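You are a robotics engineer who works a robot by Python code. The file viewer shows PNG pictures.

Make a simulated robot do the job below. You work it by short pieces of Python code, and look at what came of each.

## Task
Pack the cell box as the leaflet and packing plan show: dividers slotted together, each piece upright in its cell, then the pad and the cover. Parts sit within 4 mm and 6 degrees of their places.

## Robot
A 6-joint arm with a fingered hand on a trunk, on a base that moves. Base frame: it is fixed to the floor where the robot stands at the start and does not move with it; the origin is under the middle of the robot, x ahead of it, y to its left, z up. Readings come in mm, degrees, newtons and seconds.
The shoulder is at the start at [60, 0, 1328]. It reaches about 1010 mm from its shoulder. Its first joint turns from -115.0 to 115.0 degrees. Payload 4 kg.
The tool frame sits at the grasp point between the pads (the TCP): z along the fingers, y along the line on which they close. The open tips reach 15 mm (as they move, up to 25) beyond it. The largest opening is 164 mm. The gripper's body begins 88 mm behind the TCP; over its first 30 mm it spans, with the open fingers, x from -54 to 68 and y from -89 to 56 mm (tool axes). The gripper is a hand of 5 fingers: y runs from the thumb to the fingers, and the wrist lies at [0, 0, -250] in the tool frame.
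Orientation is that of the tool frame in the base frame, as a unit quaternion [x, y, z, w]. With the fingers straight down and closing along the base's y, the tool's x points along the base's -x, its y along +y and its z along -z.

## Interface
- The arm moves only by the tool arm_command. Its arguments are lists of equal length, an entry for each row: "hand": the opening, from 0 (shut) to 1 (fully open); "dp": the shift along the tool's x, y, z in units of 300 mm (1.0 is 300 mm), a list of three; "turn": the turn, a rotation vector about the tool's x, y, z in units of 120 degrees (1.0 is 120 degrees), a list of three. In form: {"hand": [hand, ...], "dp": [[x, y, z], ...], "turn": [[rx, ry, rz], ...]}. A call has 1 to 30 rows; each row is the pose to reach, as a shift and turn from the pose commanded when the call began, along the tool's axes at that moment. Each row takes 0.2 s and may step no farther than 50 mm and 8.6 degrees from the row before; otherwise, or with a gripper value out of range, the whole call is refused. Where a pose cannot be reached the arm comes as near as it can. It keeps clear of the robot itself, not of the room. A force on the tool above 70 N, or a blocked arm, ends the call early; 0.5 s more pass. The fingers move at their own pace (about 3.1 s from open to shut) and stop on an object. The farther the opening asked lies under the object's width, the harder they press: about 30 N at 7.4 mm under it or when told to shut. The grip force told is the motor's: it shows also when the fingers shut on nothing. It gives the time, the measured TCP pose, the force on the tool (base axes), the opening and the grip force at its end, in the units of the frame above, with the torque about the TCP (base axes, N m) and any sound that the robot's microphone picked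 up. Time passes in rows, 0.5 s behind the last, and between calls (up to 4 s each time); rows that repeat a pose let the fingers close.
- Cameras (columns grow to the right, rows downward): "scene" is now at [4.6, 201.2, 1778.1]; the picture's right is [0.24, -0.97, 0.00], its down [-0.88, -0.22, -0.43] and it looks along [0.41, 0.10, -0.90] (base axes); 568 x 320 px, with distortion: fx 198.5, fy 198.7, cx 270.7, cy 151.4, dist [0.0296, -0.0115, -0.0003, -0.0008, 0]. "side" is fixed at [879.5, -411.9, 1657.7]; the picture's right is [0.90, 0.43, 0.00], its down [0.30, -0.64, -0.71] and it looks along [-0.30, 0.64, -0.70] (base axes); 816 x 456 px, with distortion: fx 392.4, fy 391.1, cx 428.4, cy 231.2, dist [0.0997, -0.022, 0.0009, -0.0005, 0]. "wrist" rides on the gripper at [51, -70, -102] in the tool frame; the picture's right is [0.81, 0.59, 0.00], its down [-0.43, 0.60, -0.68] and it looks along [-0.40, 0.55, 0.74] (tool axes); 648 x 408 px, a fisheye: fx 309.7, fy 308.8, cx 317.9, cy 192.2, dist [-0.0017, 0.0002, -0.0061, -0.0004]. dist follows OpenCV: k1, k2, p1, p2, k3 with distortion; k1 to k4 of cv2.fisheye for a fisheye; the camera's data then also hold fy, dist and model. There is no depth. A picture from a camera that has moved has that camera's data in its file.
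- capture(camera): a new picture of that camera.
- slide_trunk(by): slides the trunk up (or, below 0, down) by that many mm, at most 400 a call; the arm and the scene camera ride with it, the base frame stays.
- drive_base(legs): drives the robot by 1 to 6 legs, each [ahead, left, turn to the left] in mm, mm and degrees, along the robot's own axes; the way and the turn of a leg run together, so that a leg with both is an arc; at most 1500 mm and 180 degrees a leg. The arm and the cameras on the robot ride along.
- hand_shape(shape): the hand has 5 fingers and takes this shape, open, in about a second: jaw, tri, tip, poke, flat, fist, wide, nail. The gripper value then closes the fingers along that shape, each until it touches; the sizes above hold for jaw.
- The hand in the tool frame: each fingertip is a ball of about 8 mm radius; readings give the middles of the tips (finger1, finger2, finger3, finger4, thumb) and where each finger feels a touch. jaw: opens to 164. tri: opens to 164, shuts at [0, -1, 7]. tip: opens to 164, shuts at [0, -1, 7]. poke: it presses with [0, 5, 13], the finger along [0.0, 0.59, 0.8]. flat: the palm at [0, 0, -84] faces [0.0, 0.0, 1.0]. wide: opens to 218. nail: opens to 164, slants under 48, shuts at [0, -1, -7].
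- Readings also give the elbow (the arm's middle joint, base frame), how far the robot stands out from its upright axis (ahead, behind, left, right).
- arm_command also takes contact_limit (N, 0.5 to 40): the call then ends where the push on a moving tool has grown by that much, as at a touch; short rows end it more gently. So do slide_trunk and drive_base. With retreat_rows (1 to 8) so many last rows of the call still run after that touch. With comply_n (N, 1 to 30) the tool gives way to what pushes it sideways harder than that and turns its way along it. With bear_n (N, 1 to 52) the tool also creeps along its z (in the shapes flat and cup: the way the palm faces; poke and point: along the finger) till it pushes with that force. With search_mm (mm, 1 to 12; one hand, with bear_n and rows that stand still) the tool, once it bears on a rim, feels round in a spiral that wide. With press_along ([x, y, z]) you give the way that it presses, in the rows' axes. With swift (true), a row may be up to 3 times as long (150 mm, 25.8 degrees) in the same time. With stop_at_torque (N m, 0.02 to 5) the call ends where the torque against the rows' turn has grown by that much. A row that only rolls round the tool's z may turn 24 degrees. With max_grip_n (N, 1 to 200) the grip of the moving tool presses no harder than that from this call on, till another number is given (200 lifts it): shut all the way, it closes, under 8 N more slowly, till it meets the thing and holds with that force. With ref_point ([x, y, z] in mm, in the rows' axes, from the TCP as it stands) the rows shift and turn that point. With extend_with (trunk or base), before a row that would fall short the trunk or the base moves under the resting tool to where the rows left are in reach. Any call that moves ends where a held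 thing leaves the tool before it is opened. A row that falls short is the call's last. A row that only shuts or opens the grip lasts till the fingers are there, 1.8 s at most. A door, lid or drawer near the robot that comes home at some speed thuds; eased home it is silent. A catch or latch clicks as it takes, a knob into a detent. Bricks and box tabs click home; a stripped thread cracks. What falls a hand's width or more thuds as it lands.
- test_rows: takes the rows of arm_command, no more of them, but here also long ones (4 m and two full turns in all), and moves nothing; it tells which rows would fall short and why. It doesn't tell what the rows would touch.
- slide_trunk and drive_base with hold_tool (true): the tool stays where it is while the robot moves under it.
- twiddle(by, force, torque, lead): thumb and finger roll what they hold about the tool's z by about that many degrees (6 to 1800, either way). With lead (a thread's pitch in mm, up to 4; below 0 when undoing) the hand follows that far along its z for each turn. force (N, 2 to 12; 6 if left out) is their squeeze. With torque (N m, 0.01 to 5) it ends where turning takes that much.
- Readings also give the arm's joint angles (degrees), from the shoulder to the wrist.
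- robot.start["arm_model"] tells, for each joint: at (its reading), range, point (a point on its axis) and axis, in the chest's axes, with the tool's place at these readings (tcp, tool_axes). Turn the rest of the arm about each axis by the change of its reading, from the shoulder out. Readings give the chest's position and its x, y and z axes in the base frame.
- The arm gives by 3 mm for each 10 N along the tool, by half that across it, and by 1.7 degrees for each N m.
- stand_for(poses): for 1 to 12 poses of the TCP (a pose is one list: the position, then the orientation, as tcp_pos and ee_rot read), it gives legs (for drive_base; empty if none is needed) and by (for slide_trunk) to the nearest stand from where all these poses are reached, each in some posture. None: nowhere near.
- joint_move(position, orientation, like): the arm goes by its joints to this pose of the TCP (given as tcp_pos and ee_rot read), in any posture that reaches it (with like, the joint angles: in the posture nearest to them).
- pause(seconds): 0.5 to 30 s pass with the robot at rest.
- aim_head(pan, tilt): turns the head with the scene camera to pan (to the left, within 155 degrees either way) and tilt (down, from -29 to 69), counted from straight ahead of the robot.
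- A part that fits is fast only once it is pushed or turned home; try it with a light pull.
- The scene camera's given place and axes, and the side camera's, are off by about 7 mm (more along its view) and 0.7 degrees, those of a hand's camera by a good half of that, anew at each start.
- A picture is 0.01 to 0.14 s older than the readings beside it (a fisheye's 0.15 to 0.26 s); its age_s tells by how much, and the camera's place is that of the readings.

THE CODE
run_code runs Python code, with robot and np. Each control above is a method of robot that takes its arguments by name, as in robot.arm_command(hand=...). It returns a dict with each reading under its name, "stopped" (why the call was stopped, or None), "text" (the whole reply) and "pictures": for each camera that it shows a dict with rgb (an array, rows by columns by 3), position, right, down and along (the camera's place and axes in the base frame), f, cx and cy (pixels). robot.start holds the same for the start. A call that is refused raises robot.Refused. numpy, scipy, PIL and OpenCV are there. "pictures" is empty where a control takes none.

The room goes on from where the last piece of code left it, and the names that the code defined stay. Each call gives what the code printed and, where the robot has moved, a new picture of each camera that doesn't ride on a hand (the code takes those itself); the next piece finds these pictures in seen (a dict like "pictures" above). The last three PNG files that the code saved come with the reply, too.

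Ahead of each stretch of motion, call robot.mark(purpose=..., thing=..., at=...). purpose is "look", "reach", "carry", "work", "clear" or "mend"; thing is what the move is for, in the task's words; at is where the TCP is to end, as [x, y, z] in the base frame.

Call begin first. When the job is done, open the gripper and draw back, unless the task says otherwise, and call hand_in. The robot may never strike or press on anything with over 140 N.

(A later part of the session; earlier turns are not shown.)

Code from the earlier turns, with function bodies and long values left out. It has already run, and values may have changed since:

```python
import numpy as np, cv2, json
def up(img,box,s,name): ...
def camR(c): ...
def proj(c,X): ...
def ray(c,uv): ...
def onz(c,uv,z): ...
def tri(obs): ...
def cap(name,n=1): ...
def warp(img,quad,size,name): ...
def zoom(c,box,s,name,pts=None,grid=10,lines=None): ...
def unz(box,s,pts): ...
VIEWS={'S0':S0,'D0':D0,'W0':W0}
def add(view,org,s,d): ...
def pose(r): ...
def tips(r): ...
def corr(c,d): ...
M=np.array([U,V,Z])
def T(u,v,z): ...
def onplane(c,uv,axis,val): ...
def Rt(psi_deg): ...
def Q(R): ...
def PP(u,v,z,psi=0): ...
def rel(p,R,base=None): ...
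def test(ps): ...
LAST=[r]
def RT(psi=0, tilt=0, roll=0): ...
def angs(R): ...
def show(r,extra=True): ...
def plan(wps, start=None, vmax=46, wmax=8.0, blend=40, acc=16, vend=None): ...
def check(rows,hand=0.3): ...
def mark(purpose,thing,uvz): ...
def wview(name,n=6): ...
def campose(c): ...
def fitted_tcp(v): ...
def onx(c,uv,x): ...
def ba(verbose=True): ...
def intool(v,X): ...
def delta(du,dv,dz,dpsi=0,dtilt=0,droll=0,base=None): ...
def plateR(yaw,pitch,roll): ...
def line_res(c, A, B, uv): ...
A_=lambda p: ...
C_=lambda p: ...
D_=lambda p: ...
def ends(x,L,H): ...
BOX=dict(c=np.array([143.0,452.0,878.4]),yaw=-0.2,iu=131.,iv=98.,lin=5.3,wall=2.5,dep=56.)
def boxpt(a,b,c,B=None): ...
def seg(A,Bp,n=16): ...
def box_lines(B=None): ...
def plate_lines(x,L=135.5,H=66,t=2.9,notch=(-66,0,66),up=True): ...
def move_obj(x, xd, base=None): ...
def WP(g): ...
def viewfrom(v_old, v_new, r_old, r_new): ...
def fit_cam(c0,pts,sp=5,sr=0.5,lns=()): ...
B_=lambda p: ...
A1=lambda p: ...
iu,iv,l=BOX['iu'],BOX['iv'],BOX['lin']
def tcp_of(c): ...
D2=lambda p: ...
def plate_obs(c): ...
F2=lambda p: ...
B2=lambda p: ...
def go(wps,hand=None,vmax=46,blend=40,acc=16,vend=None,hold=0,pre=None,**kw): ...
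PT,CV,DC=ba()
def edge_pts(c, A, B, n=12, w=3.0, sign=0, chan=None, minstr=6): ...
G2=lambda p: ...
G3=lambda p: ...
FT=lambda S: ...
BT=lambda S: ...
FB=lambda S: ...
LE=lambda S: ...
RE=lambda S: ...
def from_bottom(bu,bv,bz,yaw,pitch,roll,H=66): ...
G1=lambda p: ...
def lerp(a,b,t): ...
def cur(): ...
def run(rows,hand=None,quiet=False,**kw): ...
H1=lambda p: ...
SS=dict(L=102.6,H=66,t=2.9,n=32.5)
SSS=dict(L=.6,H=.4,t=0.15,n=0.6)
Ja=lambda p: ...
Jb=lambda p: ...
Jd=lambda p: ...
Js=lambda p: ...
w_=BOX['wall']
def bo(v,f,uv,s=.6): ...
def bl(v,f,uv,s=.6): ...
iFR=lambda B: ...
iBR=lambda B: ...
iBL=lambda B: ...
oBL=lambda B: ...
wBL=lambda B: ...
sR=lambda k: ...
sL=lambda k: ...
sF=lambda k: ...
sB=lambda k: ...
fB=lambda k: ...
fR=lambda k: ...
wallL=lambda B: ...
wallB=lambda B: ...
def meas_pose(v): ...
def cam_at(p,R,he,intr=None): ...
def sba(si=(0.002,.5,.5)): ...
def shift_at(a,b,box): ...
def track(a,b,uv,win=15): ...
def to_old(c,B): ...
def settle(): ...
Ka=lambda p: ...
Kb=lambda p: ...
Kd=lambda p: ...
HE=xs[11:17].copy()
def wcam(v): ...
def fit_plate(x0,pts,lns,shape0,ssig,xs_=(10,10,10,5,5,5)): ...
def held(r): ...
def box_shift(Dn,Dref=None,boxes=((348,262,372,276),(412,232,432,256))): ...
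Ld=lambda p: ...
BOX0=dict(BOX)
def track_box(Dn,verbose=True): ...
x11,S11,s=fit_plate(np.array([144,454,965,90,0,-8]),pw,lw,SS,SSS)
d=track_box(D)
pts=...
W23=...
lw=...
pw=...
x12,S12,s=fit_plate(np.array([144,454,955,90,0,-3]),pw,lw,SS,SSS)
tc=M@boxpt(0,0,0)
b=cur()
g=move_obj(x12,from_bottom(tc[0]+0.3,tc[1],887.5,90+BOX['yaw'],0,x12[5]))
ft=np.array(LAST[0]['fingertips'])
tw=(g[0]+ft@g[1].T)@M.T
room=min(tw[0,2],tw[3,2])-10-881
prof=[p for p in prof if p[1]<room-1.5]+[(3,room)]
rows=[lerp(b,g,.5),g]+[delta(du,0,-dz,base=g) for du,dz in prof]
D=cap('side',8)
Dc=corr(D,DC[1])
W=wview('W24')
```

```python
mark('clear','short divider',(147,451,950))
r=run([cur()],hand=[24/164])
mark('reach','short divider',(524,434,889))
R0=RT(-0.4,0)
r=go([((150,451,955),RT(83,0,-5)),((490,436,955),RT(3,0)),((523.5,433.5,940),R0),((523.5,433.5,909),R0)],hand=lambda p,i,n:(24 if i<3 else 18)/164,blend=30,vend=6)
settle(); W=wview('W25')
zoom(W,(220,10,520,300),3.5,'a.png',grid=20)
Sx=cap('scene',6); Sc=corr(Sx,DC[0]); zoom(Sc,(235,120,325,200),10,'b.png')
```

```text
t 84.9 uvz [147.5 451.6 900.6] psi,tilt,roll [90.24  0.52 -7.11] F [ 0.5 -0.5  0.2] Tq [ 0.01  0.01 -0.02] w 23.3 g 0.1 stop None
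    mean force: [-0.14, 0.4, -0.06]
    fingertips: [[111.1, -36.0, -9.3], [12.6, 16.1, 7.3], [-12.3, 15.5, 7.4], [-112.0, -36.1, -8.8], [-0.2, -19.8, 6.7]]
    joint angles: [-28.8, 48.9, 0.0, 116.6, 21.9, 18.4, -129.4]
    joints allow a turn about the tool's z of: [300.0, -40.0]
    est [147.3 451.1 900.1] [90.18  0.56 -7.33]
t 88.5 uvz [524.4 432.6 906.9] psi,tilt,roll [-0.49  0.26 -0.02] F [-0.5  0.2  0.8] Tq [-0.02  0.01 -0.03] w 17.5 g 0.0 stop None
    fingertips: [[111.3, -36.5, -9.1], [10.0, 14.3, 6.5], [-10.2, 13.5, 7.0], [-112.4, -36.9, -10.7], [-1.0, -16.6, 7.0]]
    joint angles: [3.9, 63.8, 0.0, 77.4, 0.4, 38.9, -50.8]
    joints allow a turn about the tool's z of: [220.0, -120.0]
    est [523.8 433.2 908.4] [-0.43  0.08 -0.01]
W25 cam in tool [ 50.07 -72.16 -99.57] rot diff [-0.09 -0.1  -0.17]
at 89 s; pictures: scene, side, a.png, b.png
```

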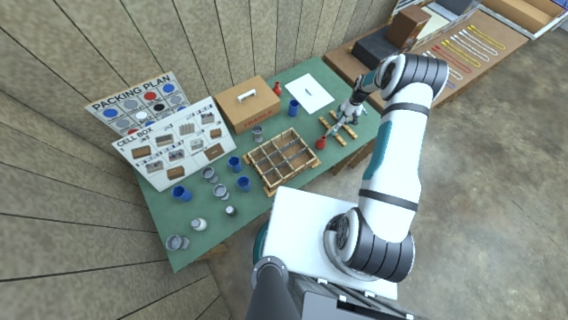

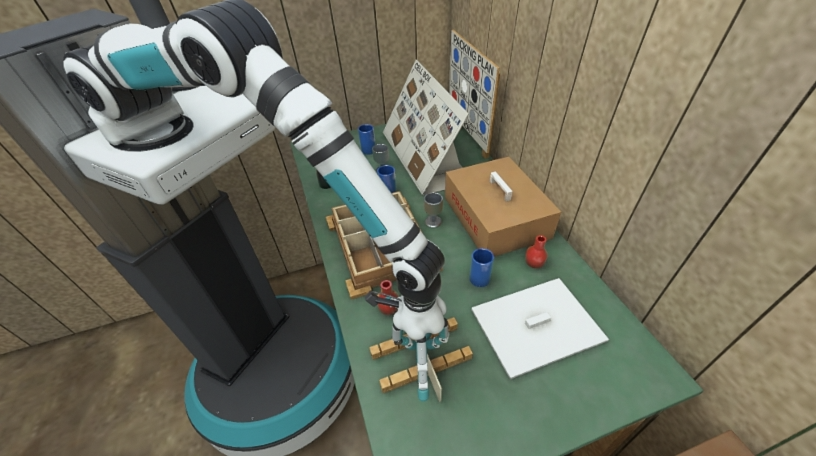

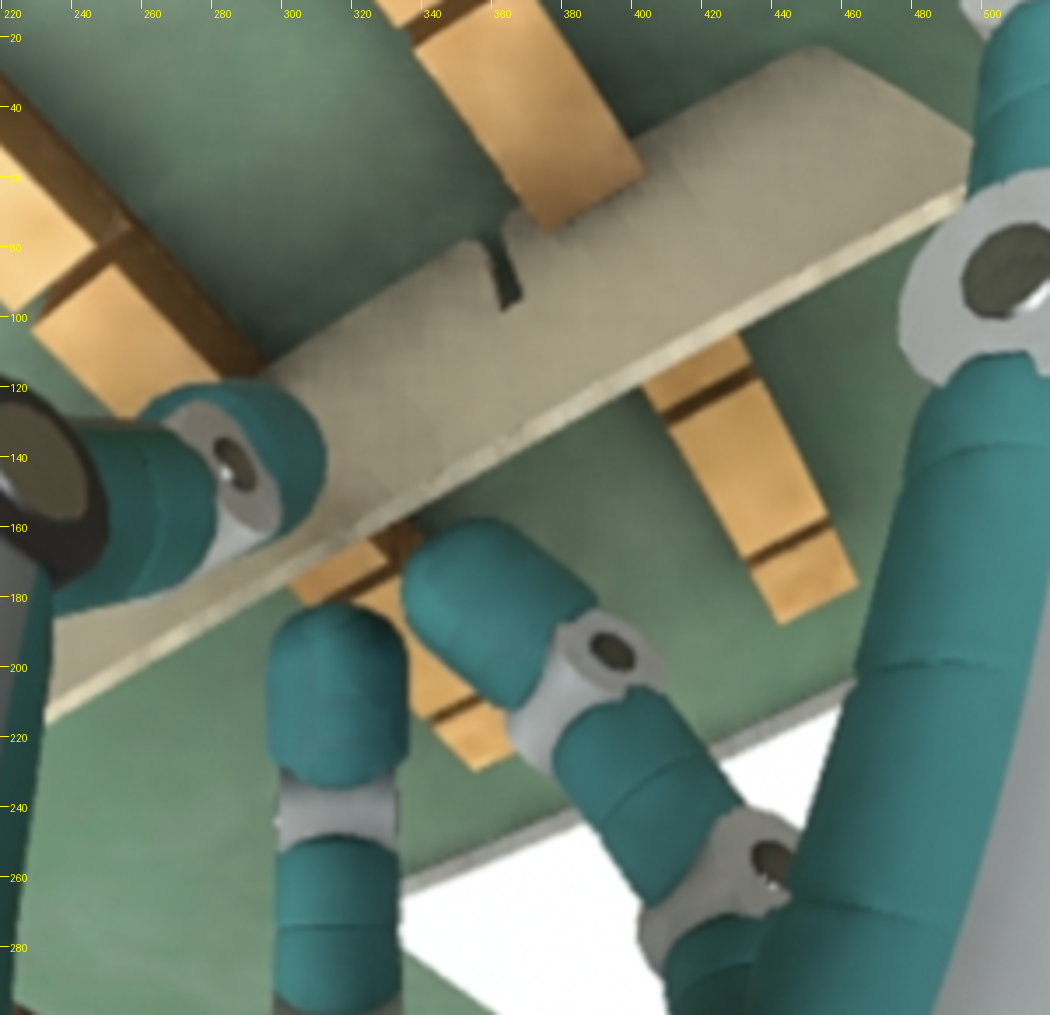

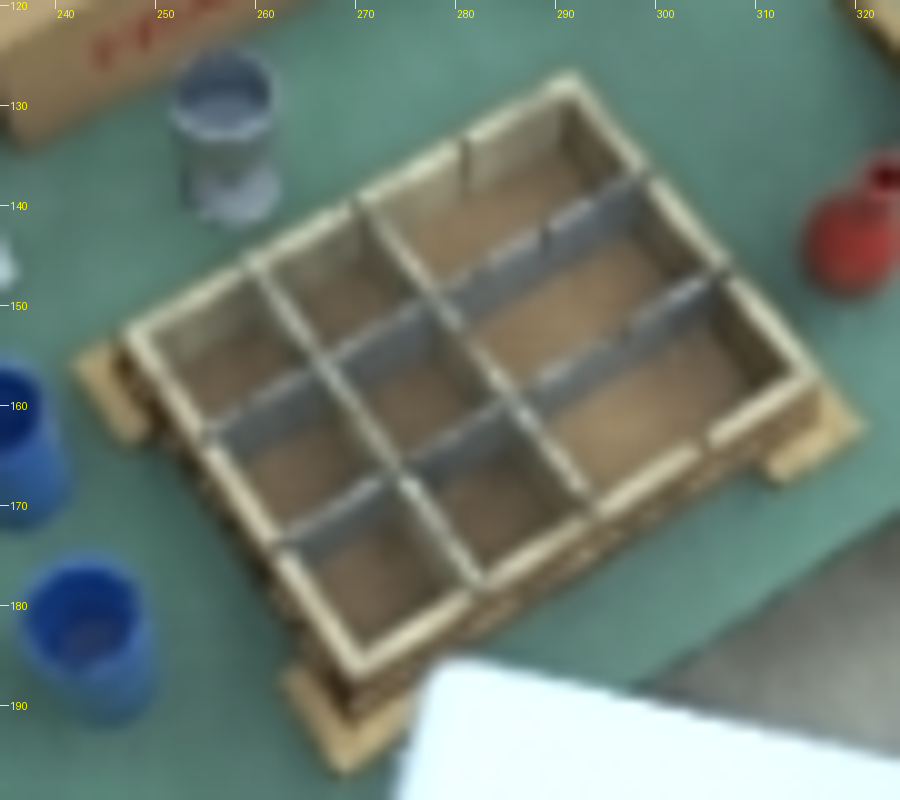

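```python
p,R=meas_pose('W25'); c=cam_at(p,R,HE)
l_=[(c,FT,H1([(960,185),(650,355),(340,531),(50,708)]),.6),(c,BT,H1([(950,212),(640,383),(375,534),(48,725)]),.6),(c,FB,H1([(805,46),(640,135),(460,241),(275,371)]),.6),(c,LE,H1([(850,58),(970,132)]),.6)]
p_=[(c,lambda S:(-33,-S['t']/2,-S['n']),H1([(513,304)])[0],.8)]
x,S7,s=fit_plate(np.array([523.3,434,891.2,-.3,0,0]),p_,l_,SS,SSS,(10,10,1.5,1,.2,1))
o=(T(*x[:3])-p)@R; print('top middle in tool',o.round(1),(M@p).round(1))
if abs(o[1])<5 and abs(o[0])<5 and 12<o[2]<21:
    b=cur(); du,dv,dz=-o[0],o[1]+0.3,-(o[2]+3)
    rows=[delta(du*.5,dv*.7,dz*.35,base=b),delta(du,dv,dz*.75,base=b)]+[delta(du,dv,dz,base=b)]*5
    r=run(rows,hand=[18/164,18/164,16/164,14/164,0,0,0],max_grip_n=15)
    if held(r):
        mark('carry','short divider',(211.5,452,900))
        p,R=cur(); q=M@p; R1=RT(89.8,0,-6)
        r=go([((q[0],q[1],935),R),((q[0]-20,q[1],1000),RT(8,0)),((245,449,1000),RT(82,0,-4)),((212,451,985),R1),((212,451,959),R1)],hand=0,blend=30,acc=10,vend=4)
        settle(); W=wview('W26')
        D=cap('side',8); Dc=corr(D,DC[1]); zoom(Dc,(335,195,430,265),13,'c.png')
        zoom(W,(0,0,310,210),4,'a.png',grid=20)
        zoom(W,(240,0,480,260),4,'b.png',grid=20)
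```

```text
pose [524.49 434.58 891.84   0.14   0.01  -0.09] sd [0.4  0.68 1.08 0.17 0.19 0.34] cost 4.6 max 2.4
top middle in tool [-0.3  2.6 14.6] [524.3 432.  906.4]
t 91.6 uvz [524.5 435.  891.1] psi,tilt,roll [-0.49  0.3  -0.13] F [-0.  -0.4 -0.2] Tq [ 0.01  0.01 -0.02] w 0.0 g 14.9 stop None
    mean force: [-0.05, 0.29, 0.26]
    fingertips: [[101.8, -33.0, -2.0], [5.6, 7.0, 8.1], [-5.7, 6.4, 7.6], [-101.4, -33.5, -1.5], [-0.3, -7.1, 6.1]]
    touch: [-, [2.8, 3.0, 8.2], [-3.6, 3.7, 7.3], -, [-0.4, -2.9, 6.3]]
    joint angles: [3.6, 66.2, 0.0, 75.6, 0.4, 38.3, -50.5]
    joints allow a turn about the tool's z of: [220.0, -120.0]
    est [524.2 435.8 890.9] [-0.45  0.14 -0.04]
t 95.5 uvz [207.9 450.5 957.1] psi,tilt,roll [89.56  0.3  -6.25] F [-0.1  0.5 -0.6] Tq [-0.02 -0.01 -0.01] w 0.0 g 14.4 stop None
    fingertips: [[89.8, -28.7, 5.9], [5.6, 7.0, 8.1], [-5.7, 6.4, 7.6], [-99.1, -32.1, -0.5], [-0.3, -7.1, 6.1]]
    touch: [-, [3.2, 4.4, 7.8], [-4.8, 4.3, 7.1], -, [1.0, -1.7, 6.0]]
    joint angles: [-21.9, 41.3, 0.0, 116.6, 13.2, 25.3, -127.0]
    joints allow a turn about the tool's z of: [300.0, -40.0]
    est [210.8 450.9 958.4] [89.73  0.09 -6.07]
W26 cam in tool [  51.51  -68.44 -100.29] rot diff [ 0.13 -0.04 -0.12]
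at 96 s; pictures: scene, side, c.png, a.png, b.png
```

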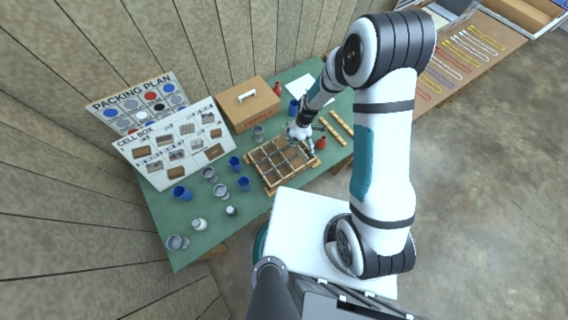

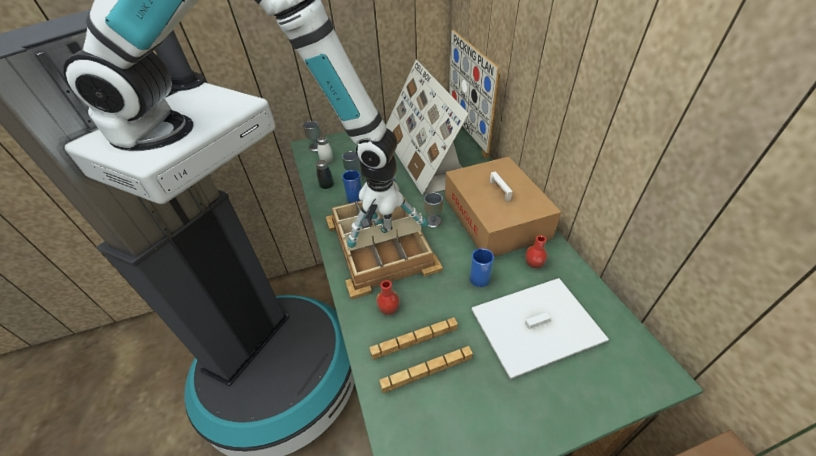

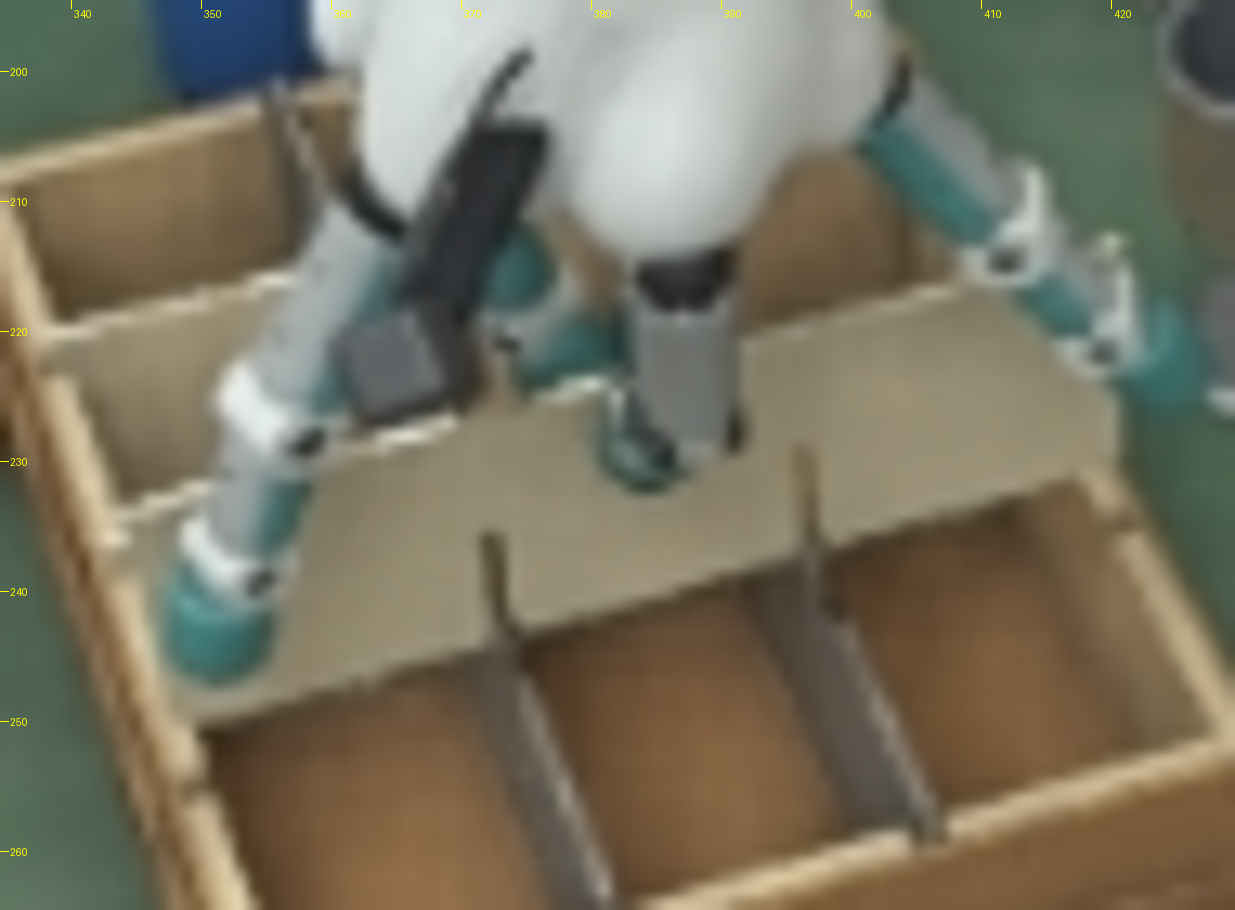

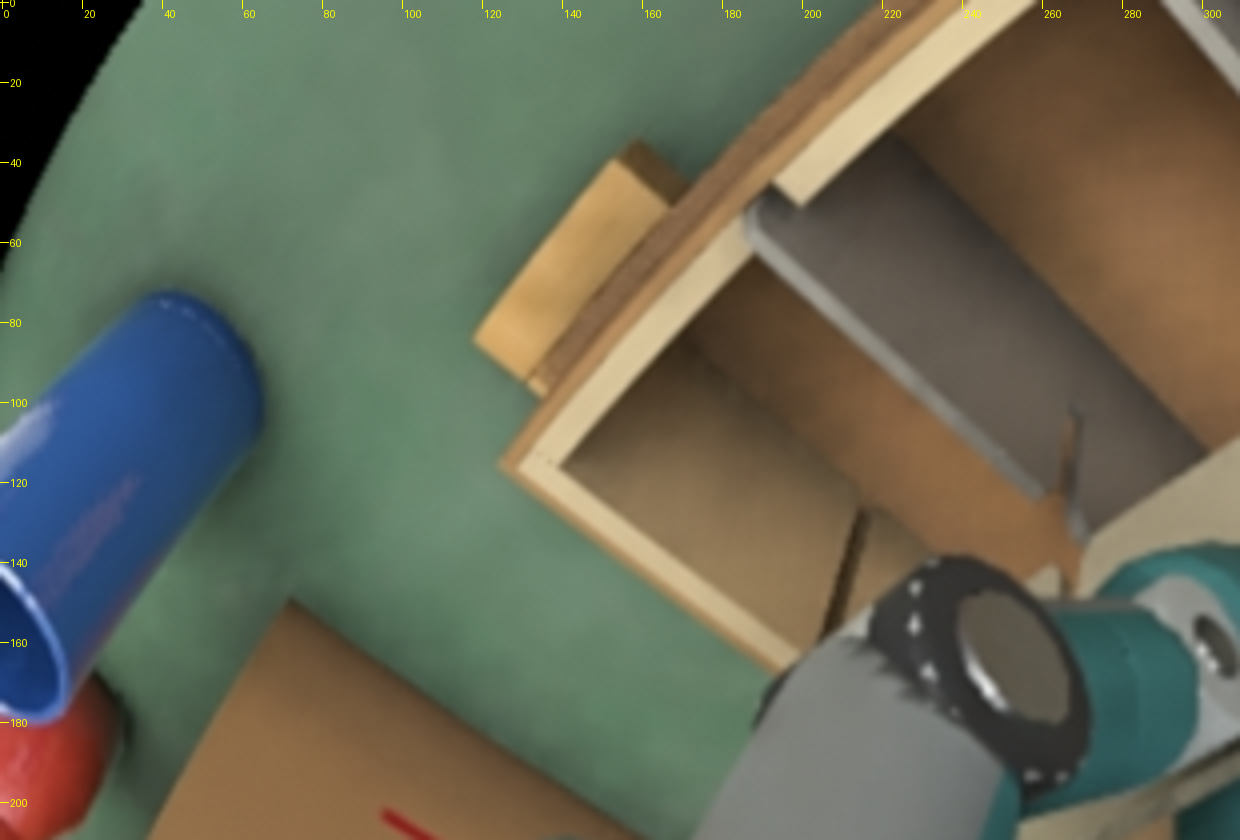

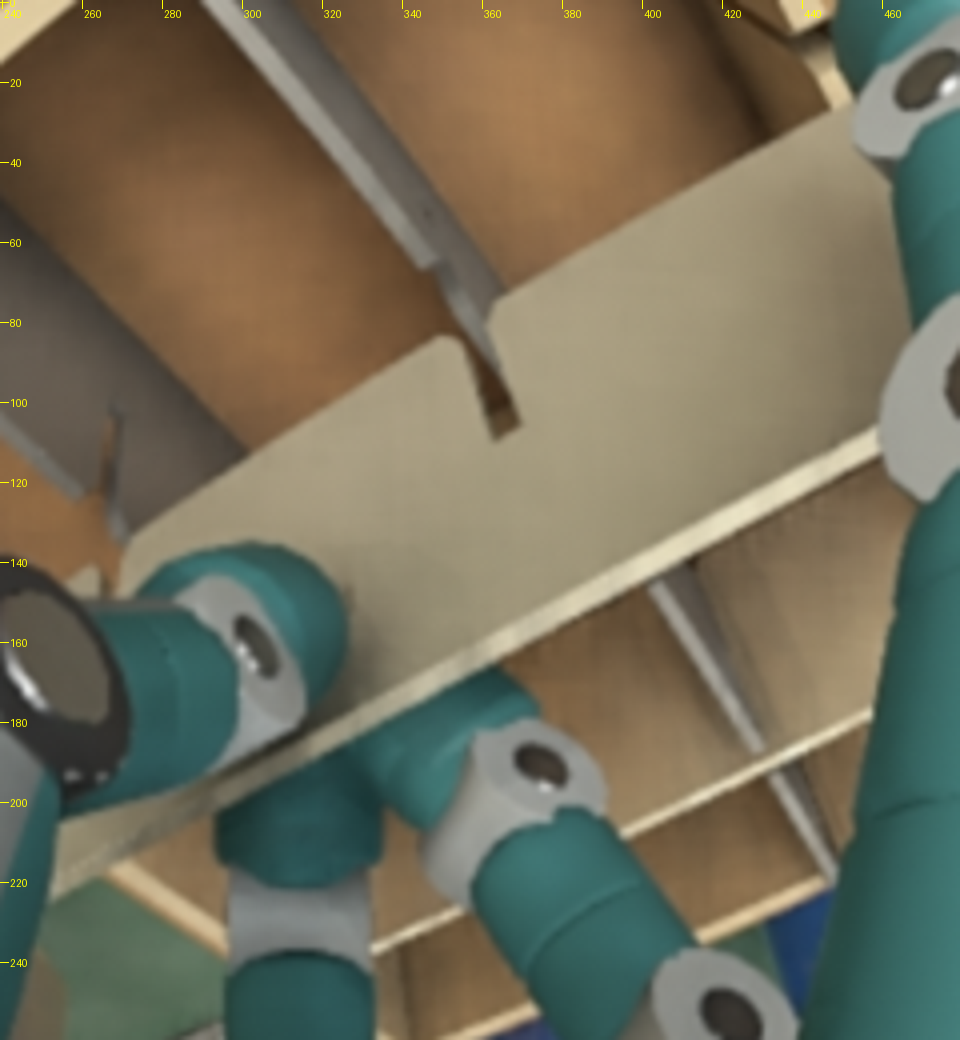

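```python
d=track_box(D); BOX['c']=BOX0['c']+[d[0],d[1],0]; BOX['yaw']=BOX0['yaw']+d[2]
Md=lambda p:unz((335,195),13,p)
pts=[(boxpt(iu,iv,0),Ka([(559,466)])[0],.6),(boxpt(iu,33-4,0),Ka([(801,207)])[0],.6),(boxpt(66,iv,-55),Ka([(863,509)])[0],.8),(boxpt(66,33,10),Ka([(1062,516)])[0],1),(boxpt(66+4.8,-33,10),Kb([(429,265)])[0],1),
     (boxpt(70,-iv,0),Kb([(796,32)])[0],.7),(boxpt(0,-33,10),Kb([(767,761)])[0],1)]
W26=fit_cam(wcam('W26'),pts,sp=2,sr=0.15,lns=[(boxpt(-100,iv+l+w_,0),boxpt(100,iv+l+w_,0),np.r_[Ka([(510,476),(775,672)]),Kb([(105,878),(222,955)])],.7),(boxpt(iu,-90,0),boxpt(iu,90,0),Ka([(1035,3),(900,122),(650,366)]),.6)])
lw=[(W26,FT,Kb([(876,425),(700,525),(500,632),(60,878)]),.7),(W26,BT,Kb([(878,449),(700,551),(510,654),(360,735),(220,812)]),.6),(W26,FB,Kb([(848,102),(700,180),(505,295),(438,336),(260,446),(140,530)]),.5),
    (Dc,FB,Md([(220,728),(440,661),(560,622),(740,570),(860,534),(1060,476)]),.4),(Dc,lambda S:((-100,0,0),(100,0,0)),Md([(400,435),(570,387),(800,328),(920,293)]),.6),(Dc,RE,Md([(1120,400),(1120,445)]),.6)]
pw=[(W26,lambda S:(-33,-S['t']/2,-S['n']),Kb([(509,433)])[0],.6),(W26,lambda S:(-33,-S['t']/2,-S['H']),Kb([(471,316)])[0],.6),(W26,lambda S:(33,-S['t']/2,-S['H']),Kb([(113,550)])[0],.8),(Dc,lambda S:(-33,-S['t']/2,-S['n']),Md([(491,532)])[0],.5),(Dc,lambda S:(33,-S['t']/2,-S['n']),Md([(803,443)])[0],.5)]
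x13,S13,s=fit_plate(np.array([208,452,958,90,0,0]),pw,lw,SS,SSS); print(ends(x13,S13['L'],S13['H'])); print(s.fun.round(1))
print([(M@boxpt(66.1,s*(iv+l),0)).round(1) for s in(-1,1)])
```

```text
box shift [1.12 0.32 0.01 1.01] inliers 0.31
cam shift uvz [ 0.8 -1.2 -0.7] rot [-0.14  0.02 -0.06] cost 156.7 max 46.3
pose [212.39 450.97 961.68  89.84  -0.4    3.08] sd [1.04 0.44 1.13 0.34 0.45 0.46] cost 6.3 max 1.7
[[208.6 349.  895. ]
 [209.1 553.9 896.4]
 [212.1 348.5 961. ]
 [212.7 553.4 962.4]]
[ 0.5 -0.3 -0.7  0.2 -0.4  0.1 -1.   0.2 -0.3  0.2  0.5 -0.7  0.2 -0.2
  1.4 -0.5 -0.3 -0.  -0.2 -1.2  0.1 -0.1 -0.1  1.7  0.4  0.9  0.3 -0.5
 -0.4 -0.7 -0.7 -0.3 -0.4  0.1 -0.1  0.3  0.3 -0.2  0.1 -0.1 -0.2  0.4
 -0.1  0.4 -0.  -0.1  0.6]
[array([211.2, 349.4, 879.5]), array([211.9, 555. , 879.5])]
at 96 s; pictures: none, as the robot has not moved
```

```python
pts[-1]=(boxpt(-66.1,-33,10),Kb([(767,761)])[0],1)
W26=fit_cam(wcam('W26'),pts,sp=2,sr=0.15,lns=[(boxpt(-100,iv+l+w_,0),boxpt(100,iv+l+w_,0),np.r_[Ka([(510,476),(775,672)]),Kb([(105,878),(222,955)])],.7),(boxpt(iu,-90,0),boxpt(iu,90,0),Ka([(1035,3),(900,122),(650,366)]),.6)])
lw=[(W26,)+o[1:] for o in lw[:3]]+lw[3:]; pw=[(W26,)+o[1:] for o in pw[:3]]+pw[3:]
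x13,S13,s=fit_plate(np.array([208,452,958,90,0,0]),pw,lw,SS,SSS); print(ends(x13,S13['L'],S13['H']))
zoom(W26,(100,0,510,260),3,'a.png',grid=20,lines=[proj(W26,l) for l in plate_lines(x13,102.6,notch=(-33,33),up=False)+box_lines()])
```

```text
cam shift uvz [ 1.2 -1.3  0. ] rot [-0.09 -0.1  -0.14] cost 14.6 max 2.9
pose [211.64 450.83 961.46  89.74  -0.47   2.83] sd [1.06 0.44 1.14 0.34 0.46 0.47] cost 6.2 max 1.5
[[207.9 348.9 894.7]
 [208.8 553.9 896.4]
 [211.2 348.3 960.6]
 [212.1 553.3 962.3]]
at 96 s; pictures: a.png
```

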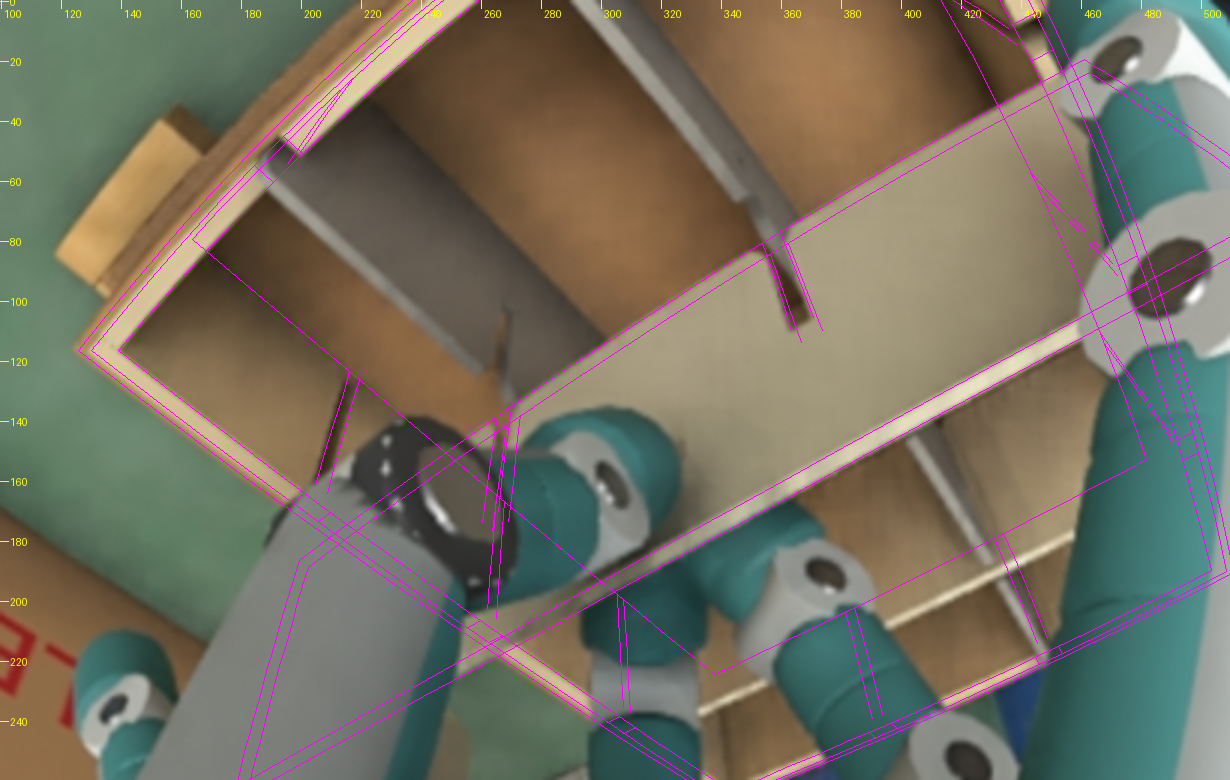

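```python
tc=M@boxpt(66.1,0,0)
g=move_obj(x13,from_bottom(tc[0]+0.3,tc[1],886,90+BOX['yaw'],0,0)); print((M@g[0]).round(1),angs(g[1]).round(2))
b=cur(); r=run([lerp(b,g,.3),lerp(b,g,.65),lerp(b,g,.9),g],hand=0)
settle(); W=wview('W27')
D=cap('side',8); Dc=corr(D,DC[1]); zoom(Dc,(335,195,430,265),13,'c.png')
zoom(W,(0,0,310,210),4,'a.png',grid=20)
zoom(W,(240,0,480,260),4,'b.png',grid=20)
```

```text
[211.1 452.2 948.9] [89.77  0.56 -3.24]
t 97.1 uvz [211.1 451.5 948.1] psi,tilt,roll [89.62  0.49 -3.21] F [-0.5  0.7  0.6] Tq [ 0.03  0.01 -0.03] w 0.0 g 15.3 stop None
    fingertips: [[89.8, -28.7, 5.9], [5.6, 7.0, 8.1], [-5.7, 6.4, 7.6], [-99.1, -32.1, -0.5], [-0.4, -5.7, 5.9]]
    touch: [-, [3.9, 4.4, 7.2], [-2.8, 4.1, 6.5], -, [0.4, -0.5, 6.4]]
    joint angles: [-23.3, 42.4, 0.0, 116.6, 7.2, 22.7, -120.1]
    joints allow a turn about the tool's z of: [290.0, -50.0]
    est [211.1 452.  948.7] [89.73  0.54 -3.23]
W27 cam in tool [  52.61  -69.86 -100.52] rot diff [ 0.05  0.04 -0.01]
at 98 s; pictures: scene, side, c.png, a.png, b.png
```

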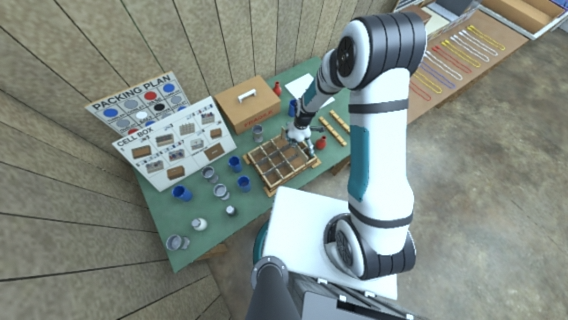

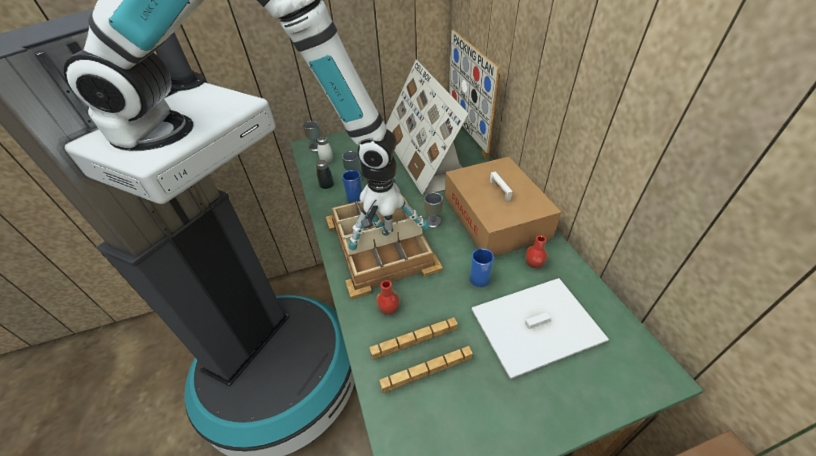

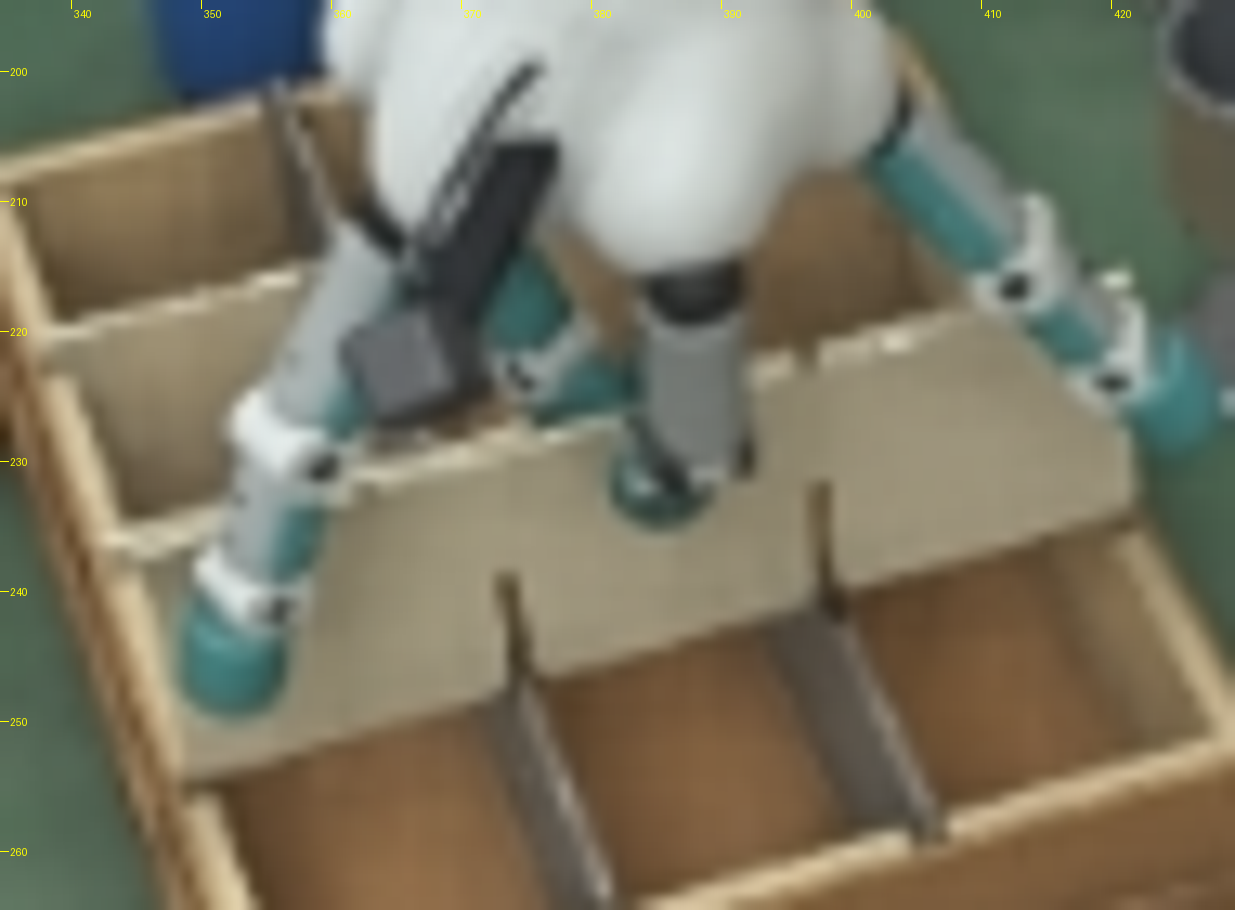

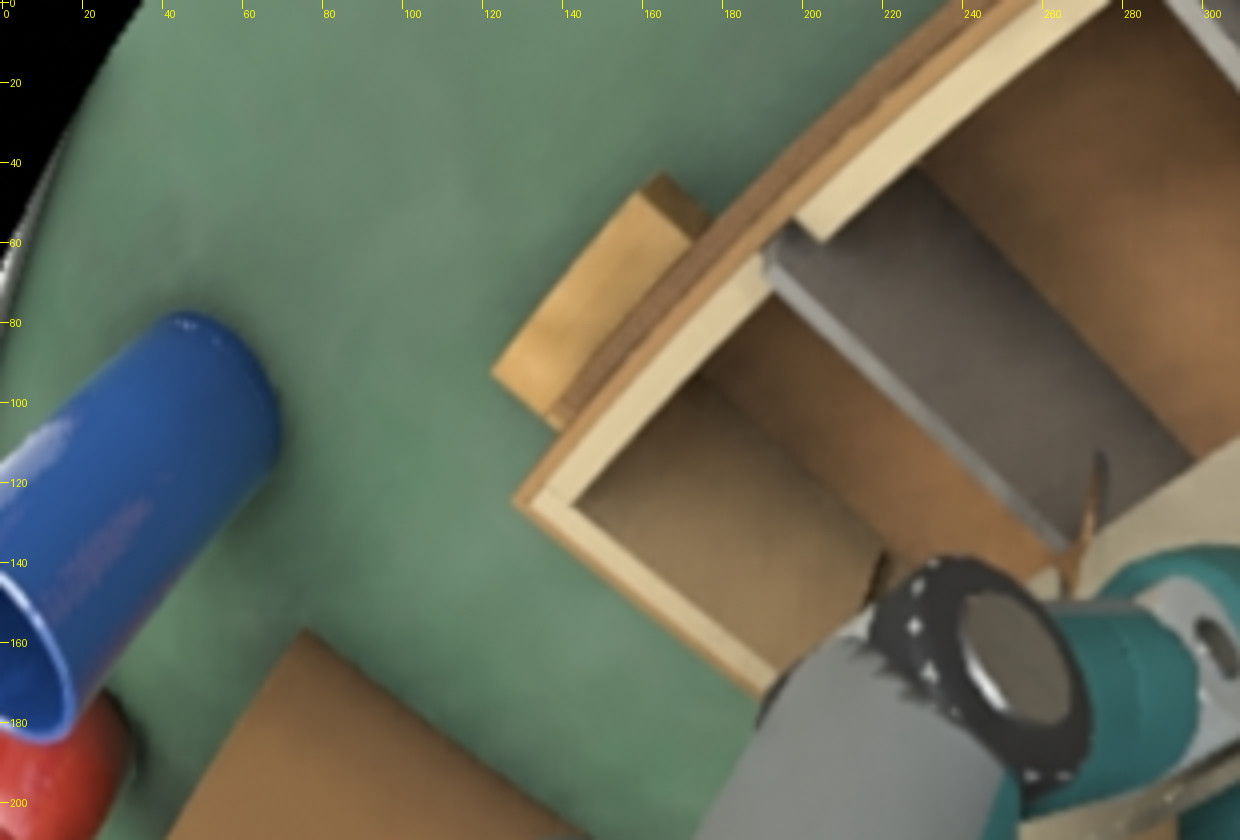

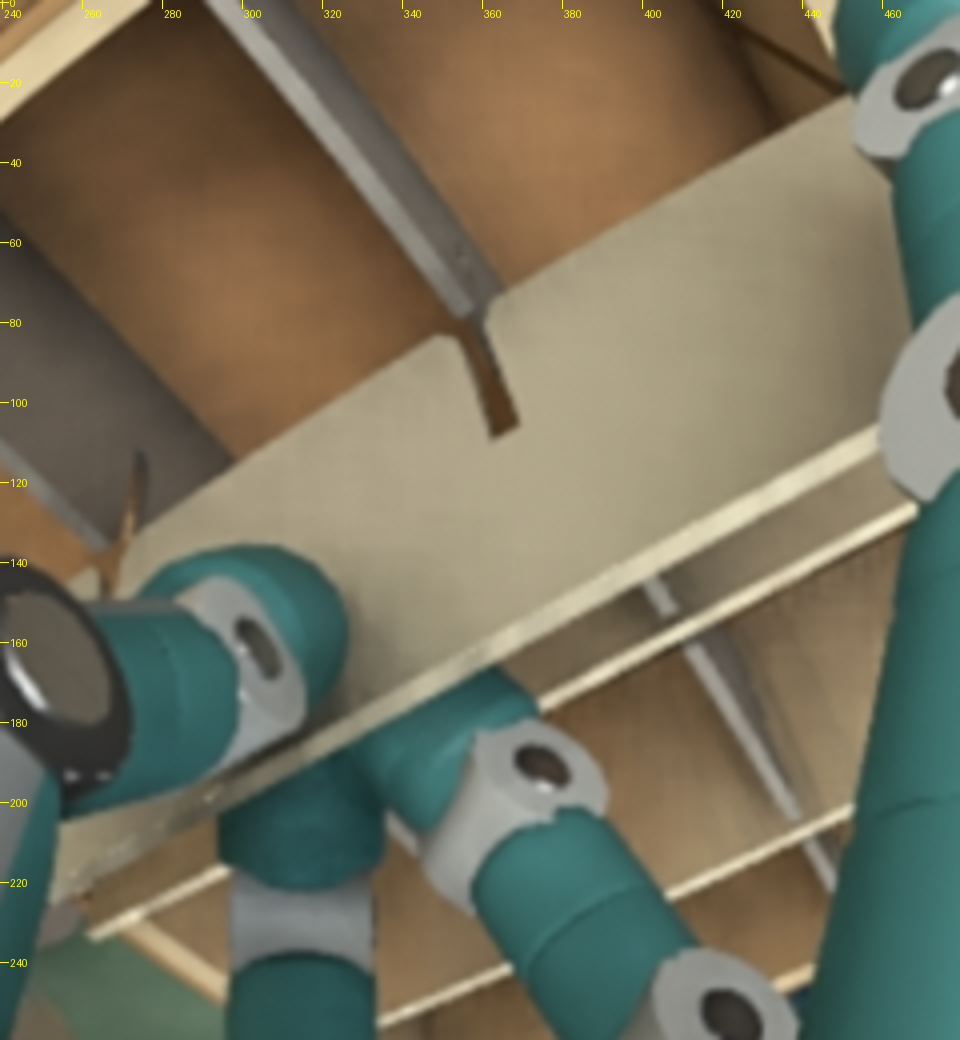

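```python
pts=[(boxpt(iu,iv,0),Ka([(574,505)])[0],.6),(boxpt(iu,33-4,0),Ka([(823,243)])[0],.6),(boxpt(66,iv,-55),Ka([(887,552)])[0],.8),(boxpt(66+4.8,33,10),Ka([(1071,544)])[0],1),(boxpt(66+4.8,-33,10),Kb([(466,312)])[0],1),
     (boxpt(66,-iv,-55),Kb([(722,25)])[0],1.),(boxpt(0,-33,10),Kb([(679,633)])[0],1),(boxpt(-66.1,-33,10),Kb([(802,830)])[0],1),(boxpt(0,102.6,10),Kb([(90,937)])[0],1.2)]
W27=fit_cam(wcam('W27'),pts,sp=2,sr=0.15,lns=[(boxpt(-100,iv+l+w_,0),boxpt(100,iv+l+w_,0),Ka([(525,514),(755,696)]),.7),(boxpt(iu,-90,0),boxpt(iu,90,0),Ka([(1108,3),(900,177),(680,385)]),.6)])
lw2=[(W27,FT,Kb([(876,422),(700,523),(500,631),(60,878)]),.7),(W27,BT,Kb([(878,448),(700,550),(510,654),(360,736),(220,813)]),.6),(W27,FB,Kb([(845,98),(700,178),(500,294),(435,335),(260,447),(140,532)]),.5),
    (Dc,FB,Md([(240,768),(470,701),(560,677),(760,619),(880,583),(1090,520)]),.4),(Dc,lambda S:((-100,0,0),(100,0,0)),Md([(400,483),(570,434),(800,371),(930,333)]),.6),(Dc,RE,Md([(1133,450),(1135,490)]),.6)]
pw2=[(W27,lambda S:(-33,-S['t']/2,-S['n']),Kb([(507,432)])[0],.6),(W27,lambda S:(-33,-S['t']/2,-S['H']),Kb([(467,315)])[0],.6),(W27,lambda S:(33,-S['t']/2,-S['H']),Kb([(112,551)])[0],.8),(Dc,lambda S:(-33,-S['t']/2,-S['n']),Md([(507,571)])[0],.5),(Dc,lambda S:(33,-S['t']/2,-S['n']),Md([(820,481)])[0],.5)]
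x14,S14,s=fit_plate(np.array([211,452,951,90,0,0]),pw2,lw2,SS,SSS); print(ends(x14,S14['L'],S14['H']))
print([(M@boxpt(66.1,s*(iv+l),0)).round(1) for s in(-1,1)])
```

```text
cam shift uvz [ 1.1 -0.6  1. ] rot [-0.04 -0.12 -0.19] cost 10.9 max 2.5
pose [212.8  452.4  952.07  90.04  -0.12  -0.52] sd [0.9  0.43 1.08 0.3  0.45 0.44] cost 5.8 max 1.1
[[213.5 350.  885.8]
 [213.3 555.1 886.3]
 [212.9 349.8 951.9]
 [212.7 555.  952.3]]
[array([211.2, 349.4, 879.5]), array([211.9, 555. , 879.5])]
at 98 s; pictures: none, as the robot has not moved
```

```python
b=cur(); g=delta(-1.4,-0.3,0,-0.15,base=b)
ft=np.array(LAST[0]['fingertips']); tw=(g[0]+ft@g[1].T)@M.T
room=min(tw[0,2],tw[3,2])-10-881; print('room',room,'needed',886-824.5)
prof=[(0,1),(0,3),(0,5),(0,7),(0,9),(0,11),(0,13),(.2,16),(.3,20),(.4,24),(.4,27),(.4,29.5),(.4,32),(.4,34.5),(.4,37),(.4,40),(.4,44),(.4,48)]
prof=[p for p in prof if p[1]<room-1.5]+[(.4,room)]
rows=[delta(du,0,-dz,base=g) for du,dz in prof]
r=run(rows,hand=0,contact_limit=6)
if not r['stopped'] and abs(r['force'][2])<3:
    mark('clear','short divider',(211,452,950))
    r=run([cur()],hand=[24/164])
D=cap('side',8); Dc=corr(D,DC[1]); zoom(Dc,(335,195,430,265),13,'b.png',lines=[proj(Dc,l) for l in plate_lines(np.array([tc[0],tc[1],890,89.8,0,0]),102.6,notch=(-33,33),up=False)[:4]])
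W=wview('W28'); VIEWS.pop('W28'); zoom(W,(0,0,648,408),2,'c.png',grid=50)
```

```text
room 51.01990040843634 needed 61.5
t 101.9 uvz [209.5 451.  897.2] psi,tilt,roll [89.62  0.49 -3.21] F [-0.6 -1.   0.4] Tq [ 0.01 -0.02 -0.02] w 0.0 g 14.9 stop None
    fingertips: [[89.8, -28.7, 5.9], [4.6, 6.9, 8.8], [-5.7, 6.4, 7.6], [-99.1, -32.1, -0.5], [-0.4, -5.7, 5.9]]
    touch: [-, [2.9, 3.7, 7.8], [-3.0, 5.4, 6.9], -, [-0.2, -0.7, 5.7]]
    joint angles: [-23.3, 50.0, 0.0, 113.6, 9.1, 18.1, -122.0]
    joints allow a turn about the tool's z of: [290.0, -50.0]
    est [209.9 451.5 897.5] [89.59  0.53 -3.22]
t 103.6 uvz [209.8 451.  897.1] psi,tilt,roll [89.62  0.49 -3.21] F [-0.  -0.3  0.1] Tq [ 0.    0.01 -0.01] w 23.8 g 0.0 stop None
    mean force: [-0.15, 0.03, -0.06]
    fingertips: [[112.2, -35.6, -9.8], [12.9, 16.1, 7.0], [-12.3, 16.1, 6.5], [-111.6, -36.2, -10.6], [0.4, -20.1, 6.6]]
    joint angles: [-23.3, 50.0, 0.0, 113.6, 9.0, 18.1, -122.0]
    joints allow a turn about the tool's z of: [290.0, -50.0]
    est [209.9 451.4 897.4] [89.6   0.51 -3.22]
W28 cam in tool [  52.49  -72.44 -101.06] rot diff [0.02 0.1  0.05]
at 104 s; pictures: scene, side, b.png, c.png
```

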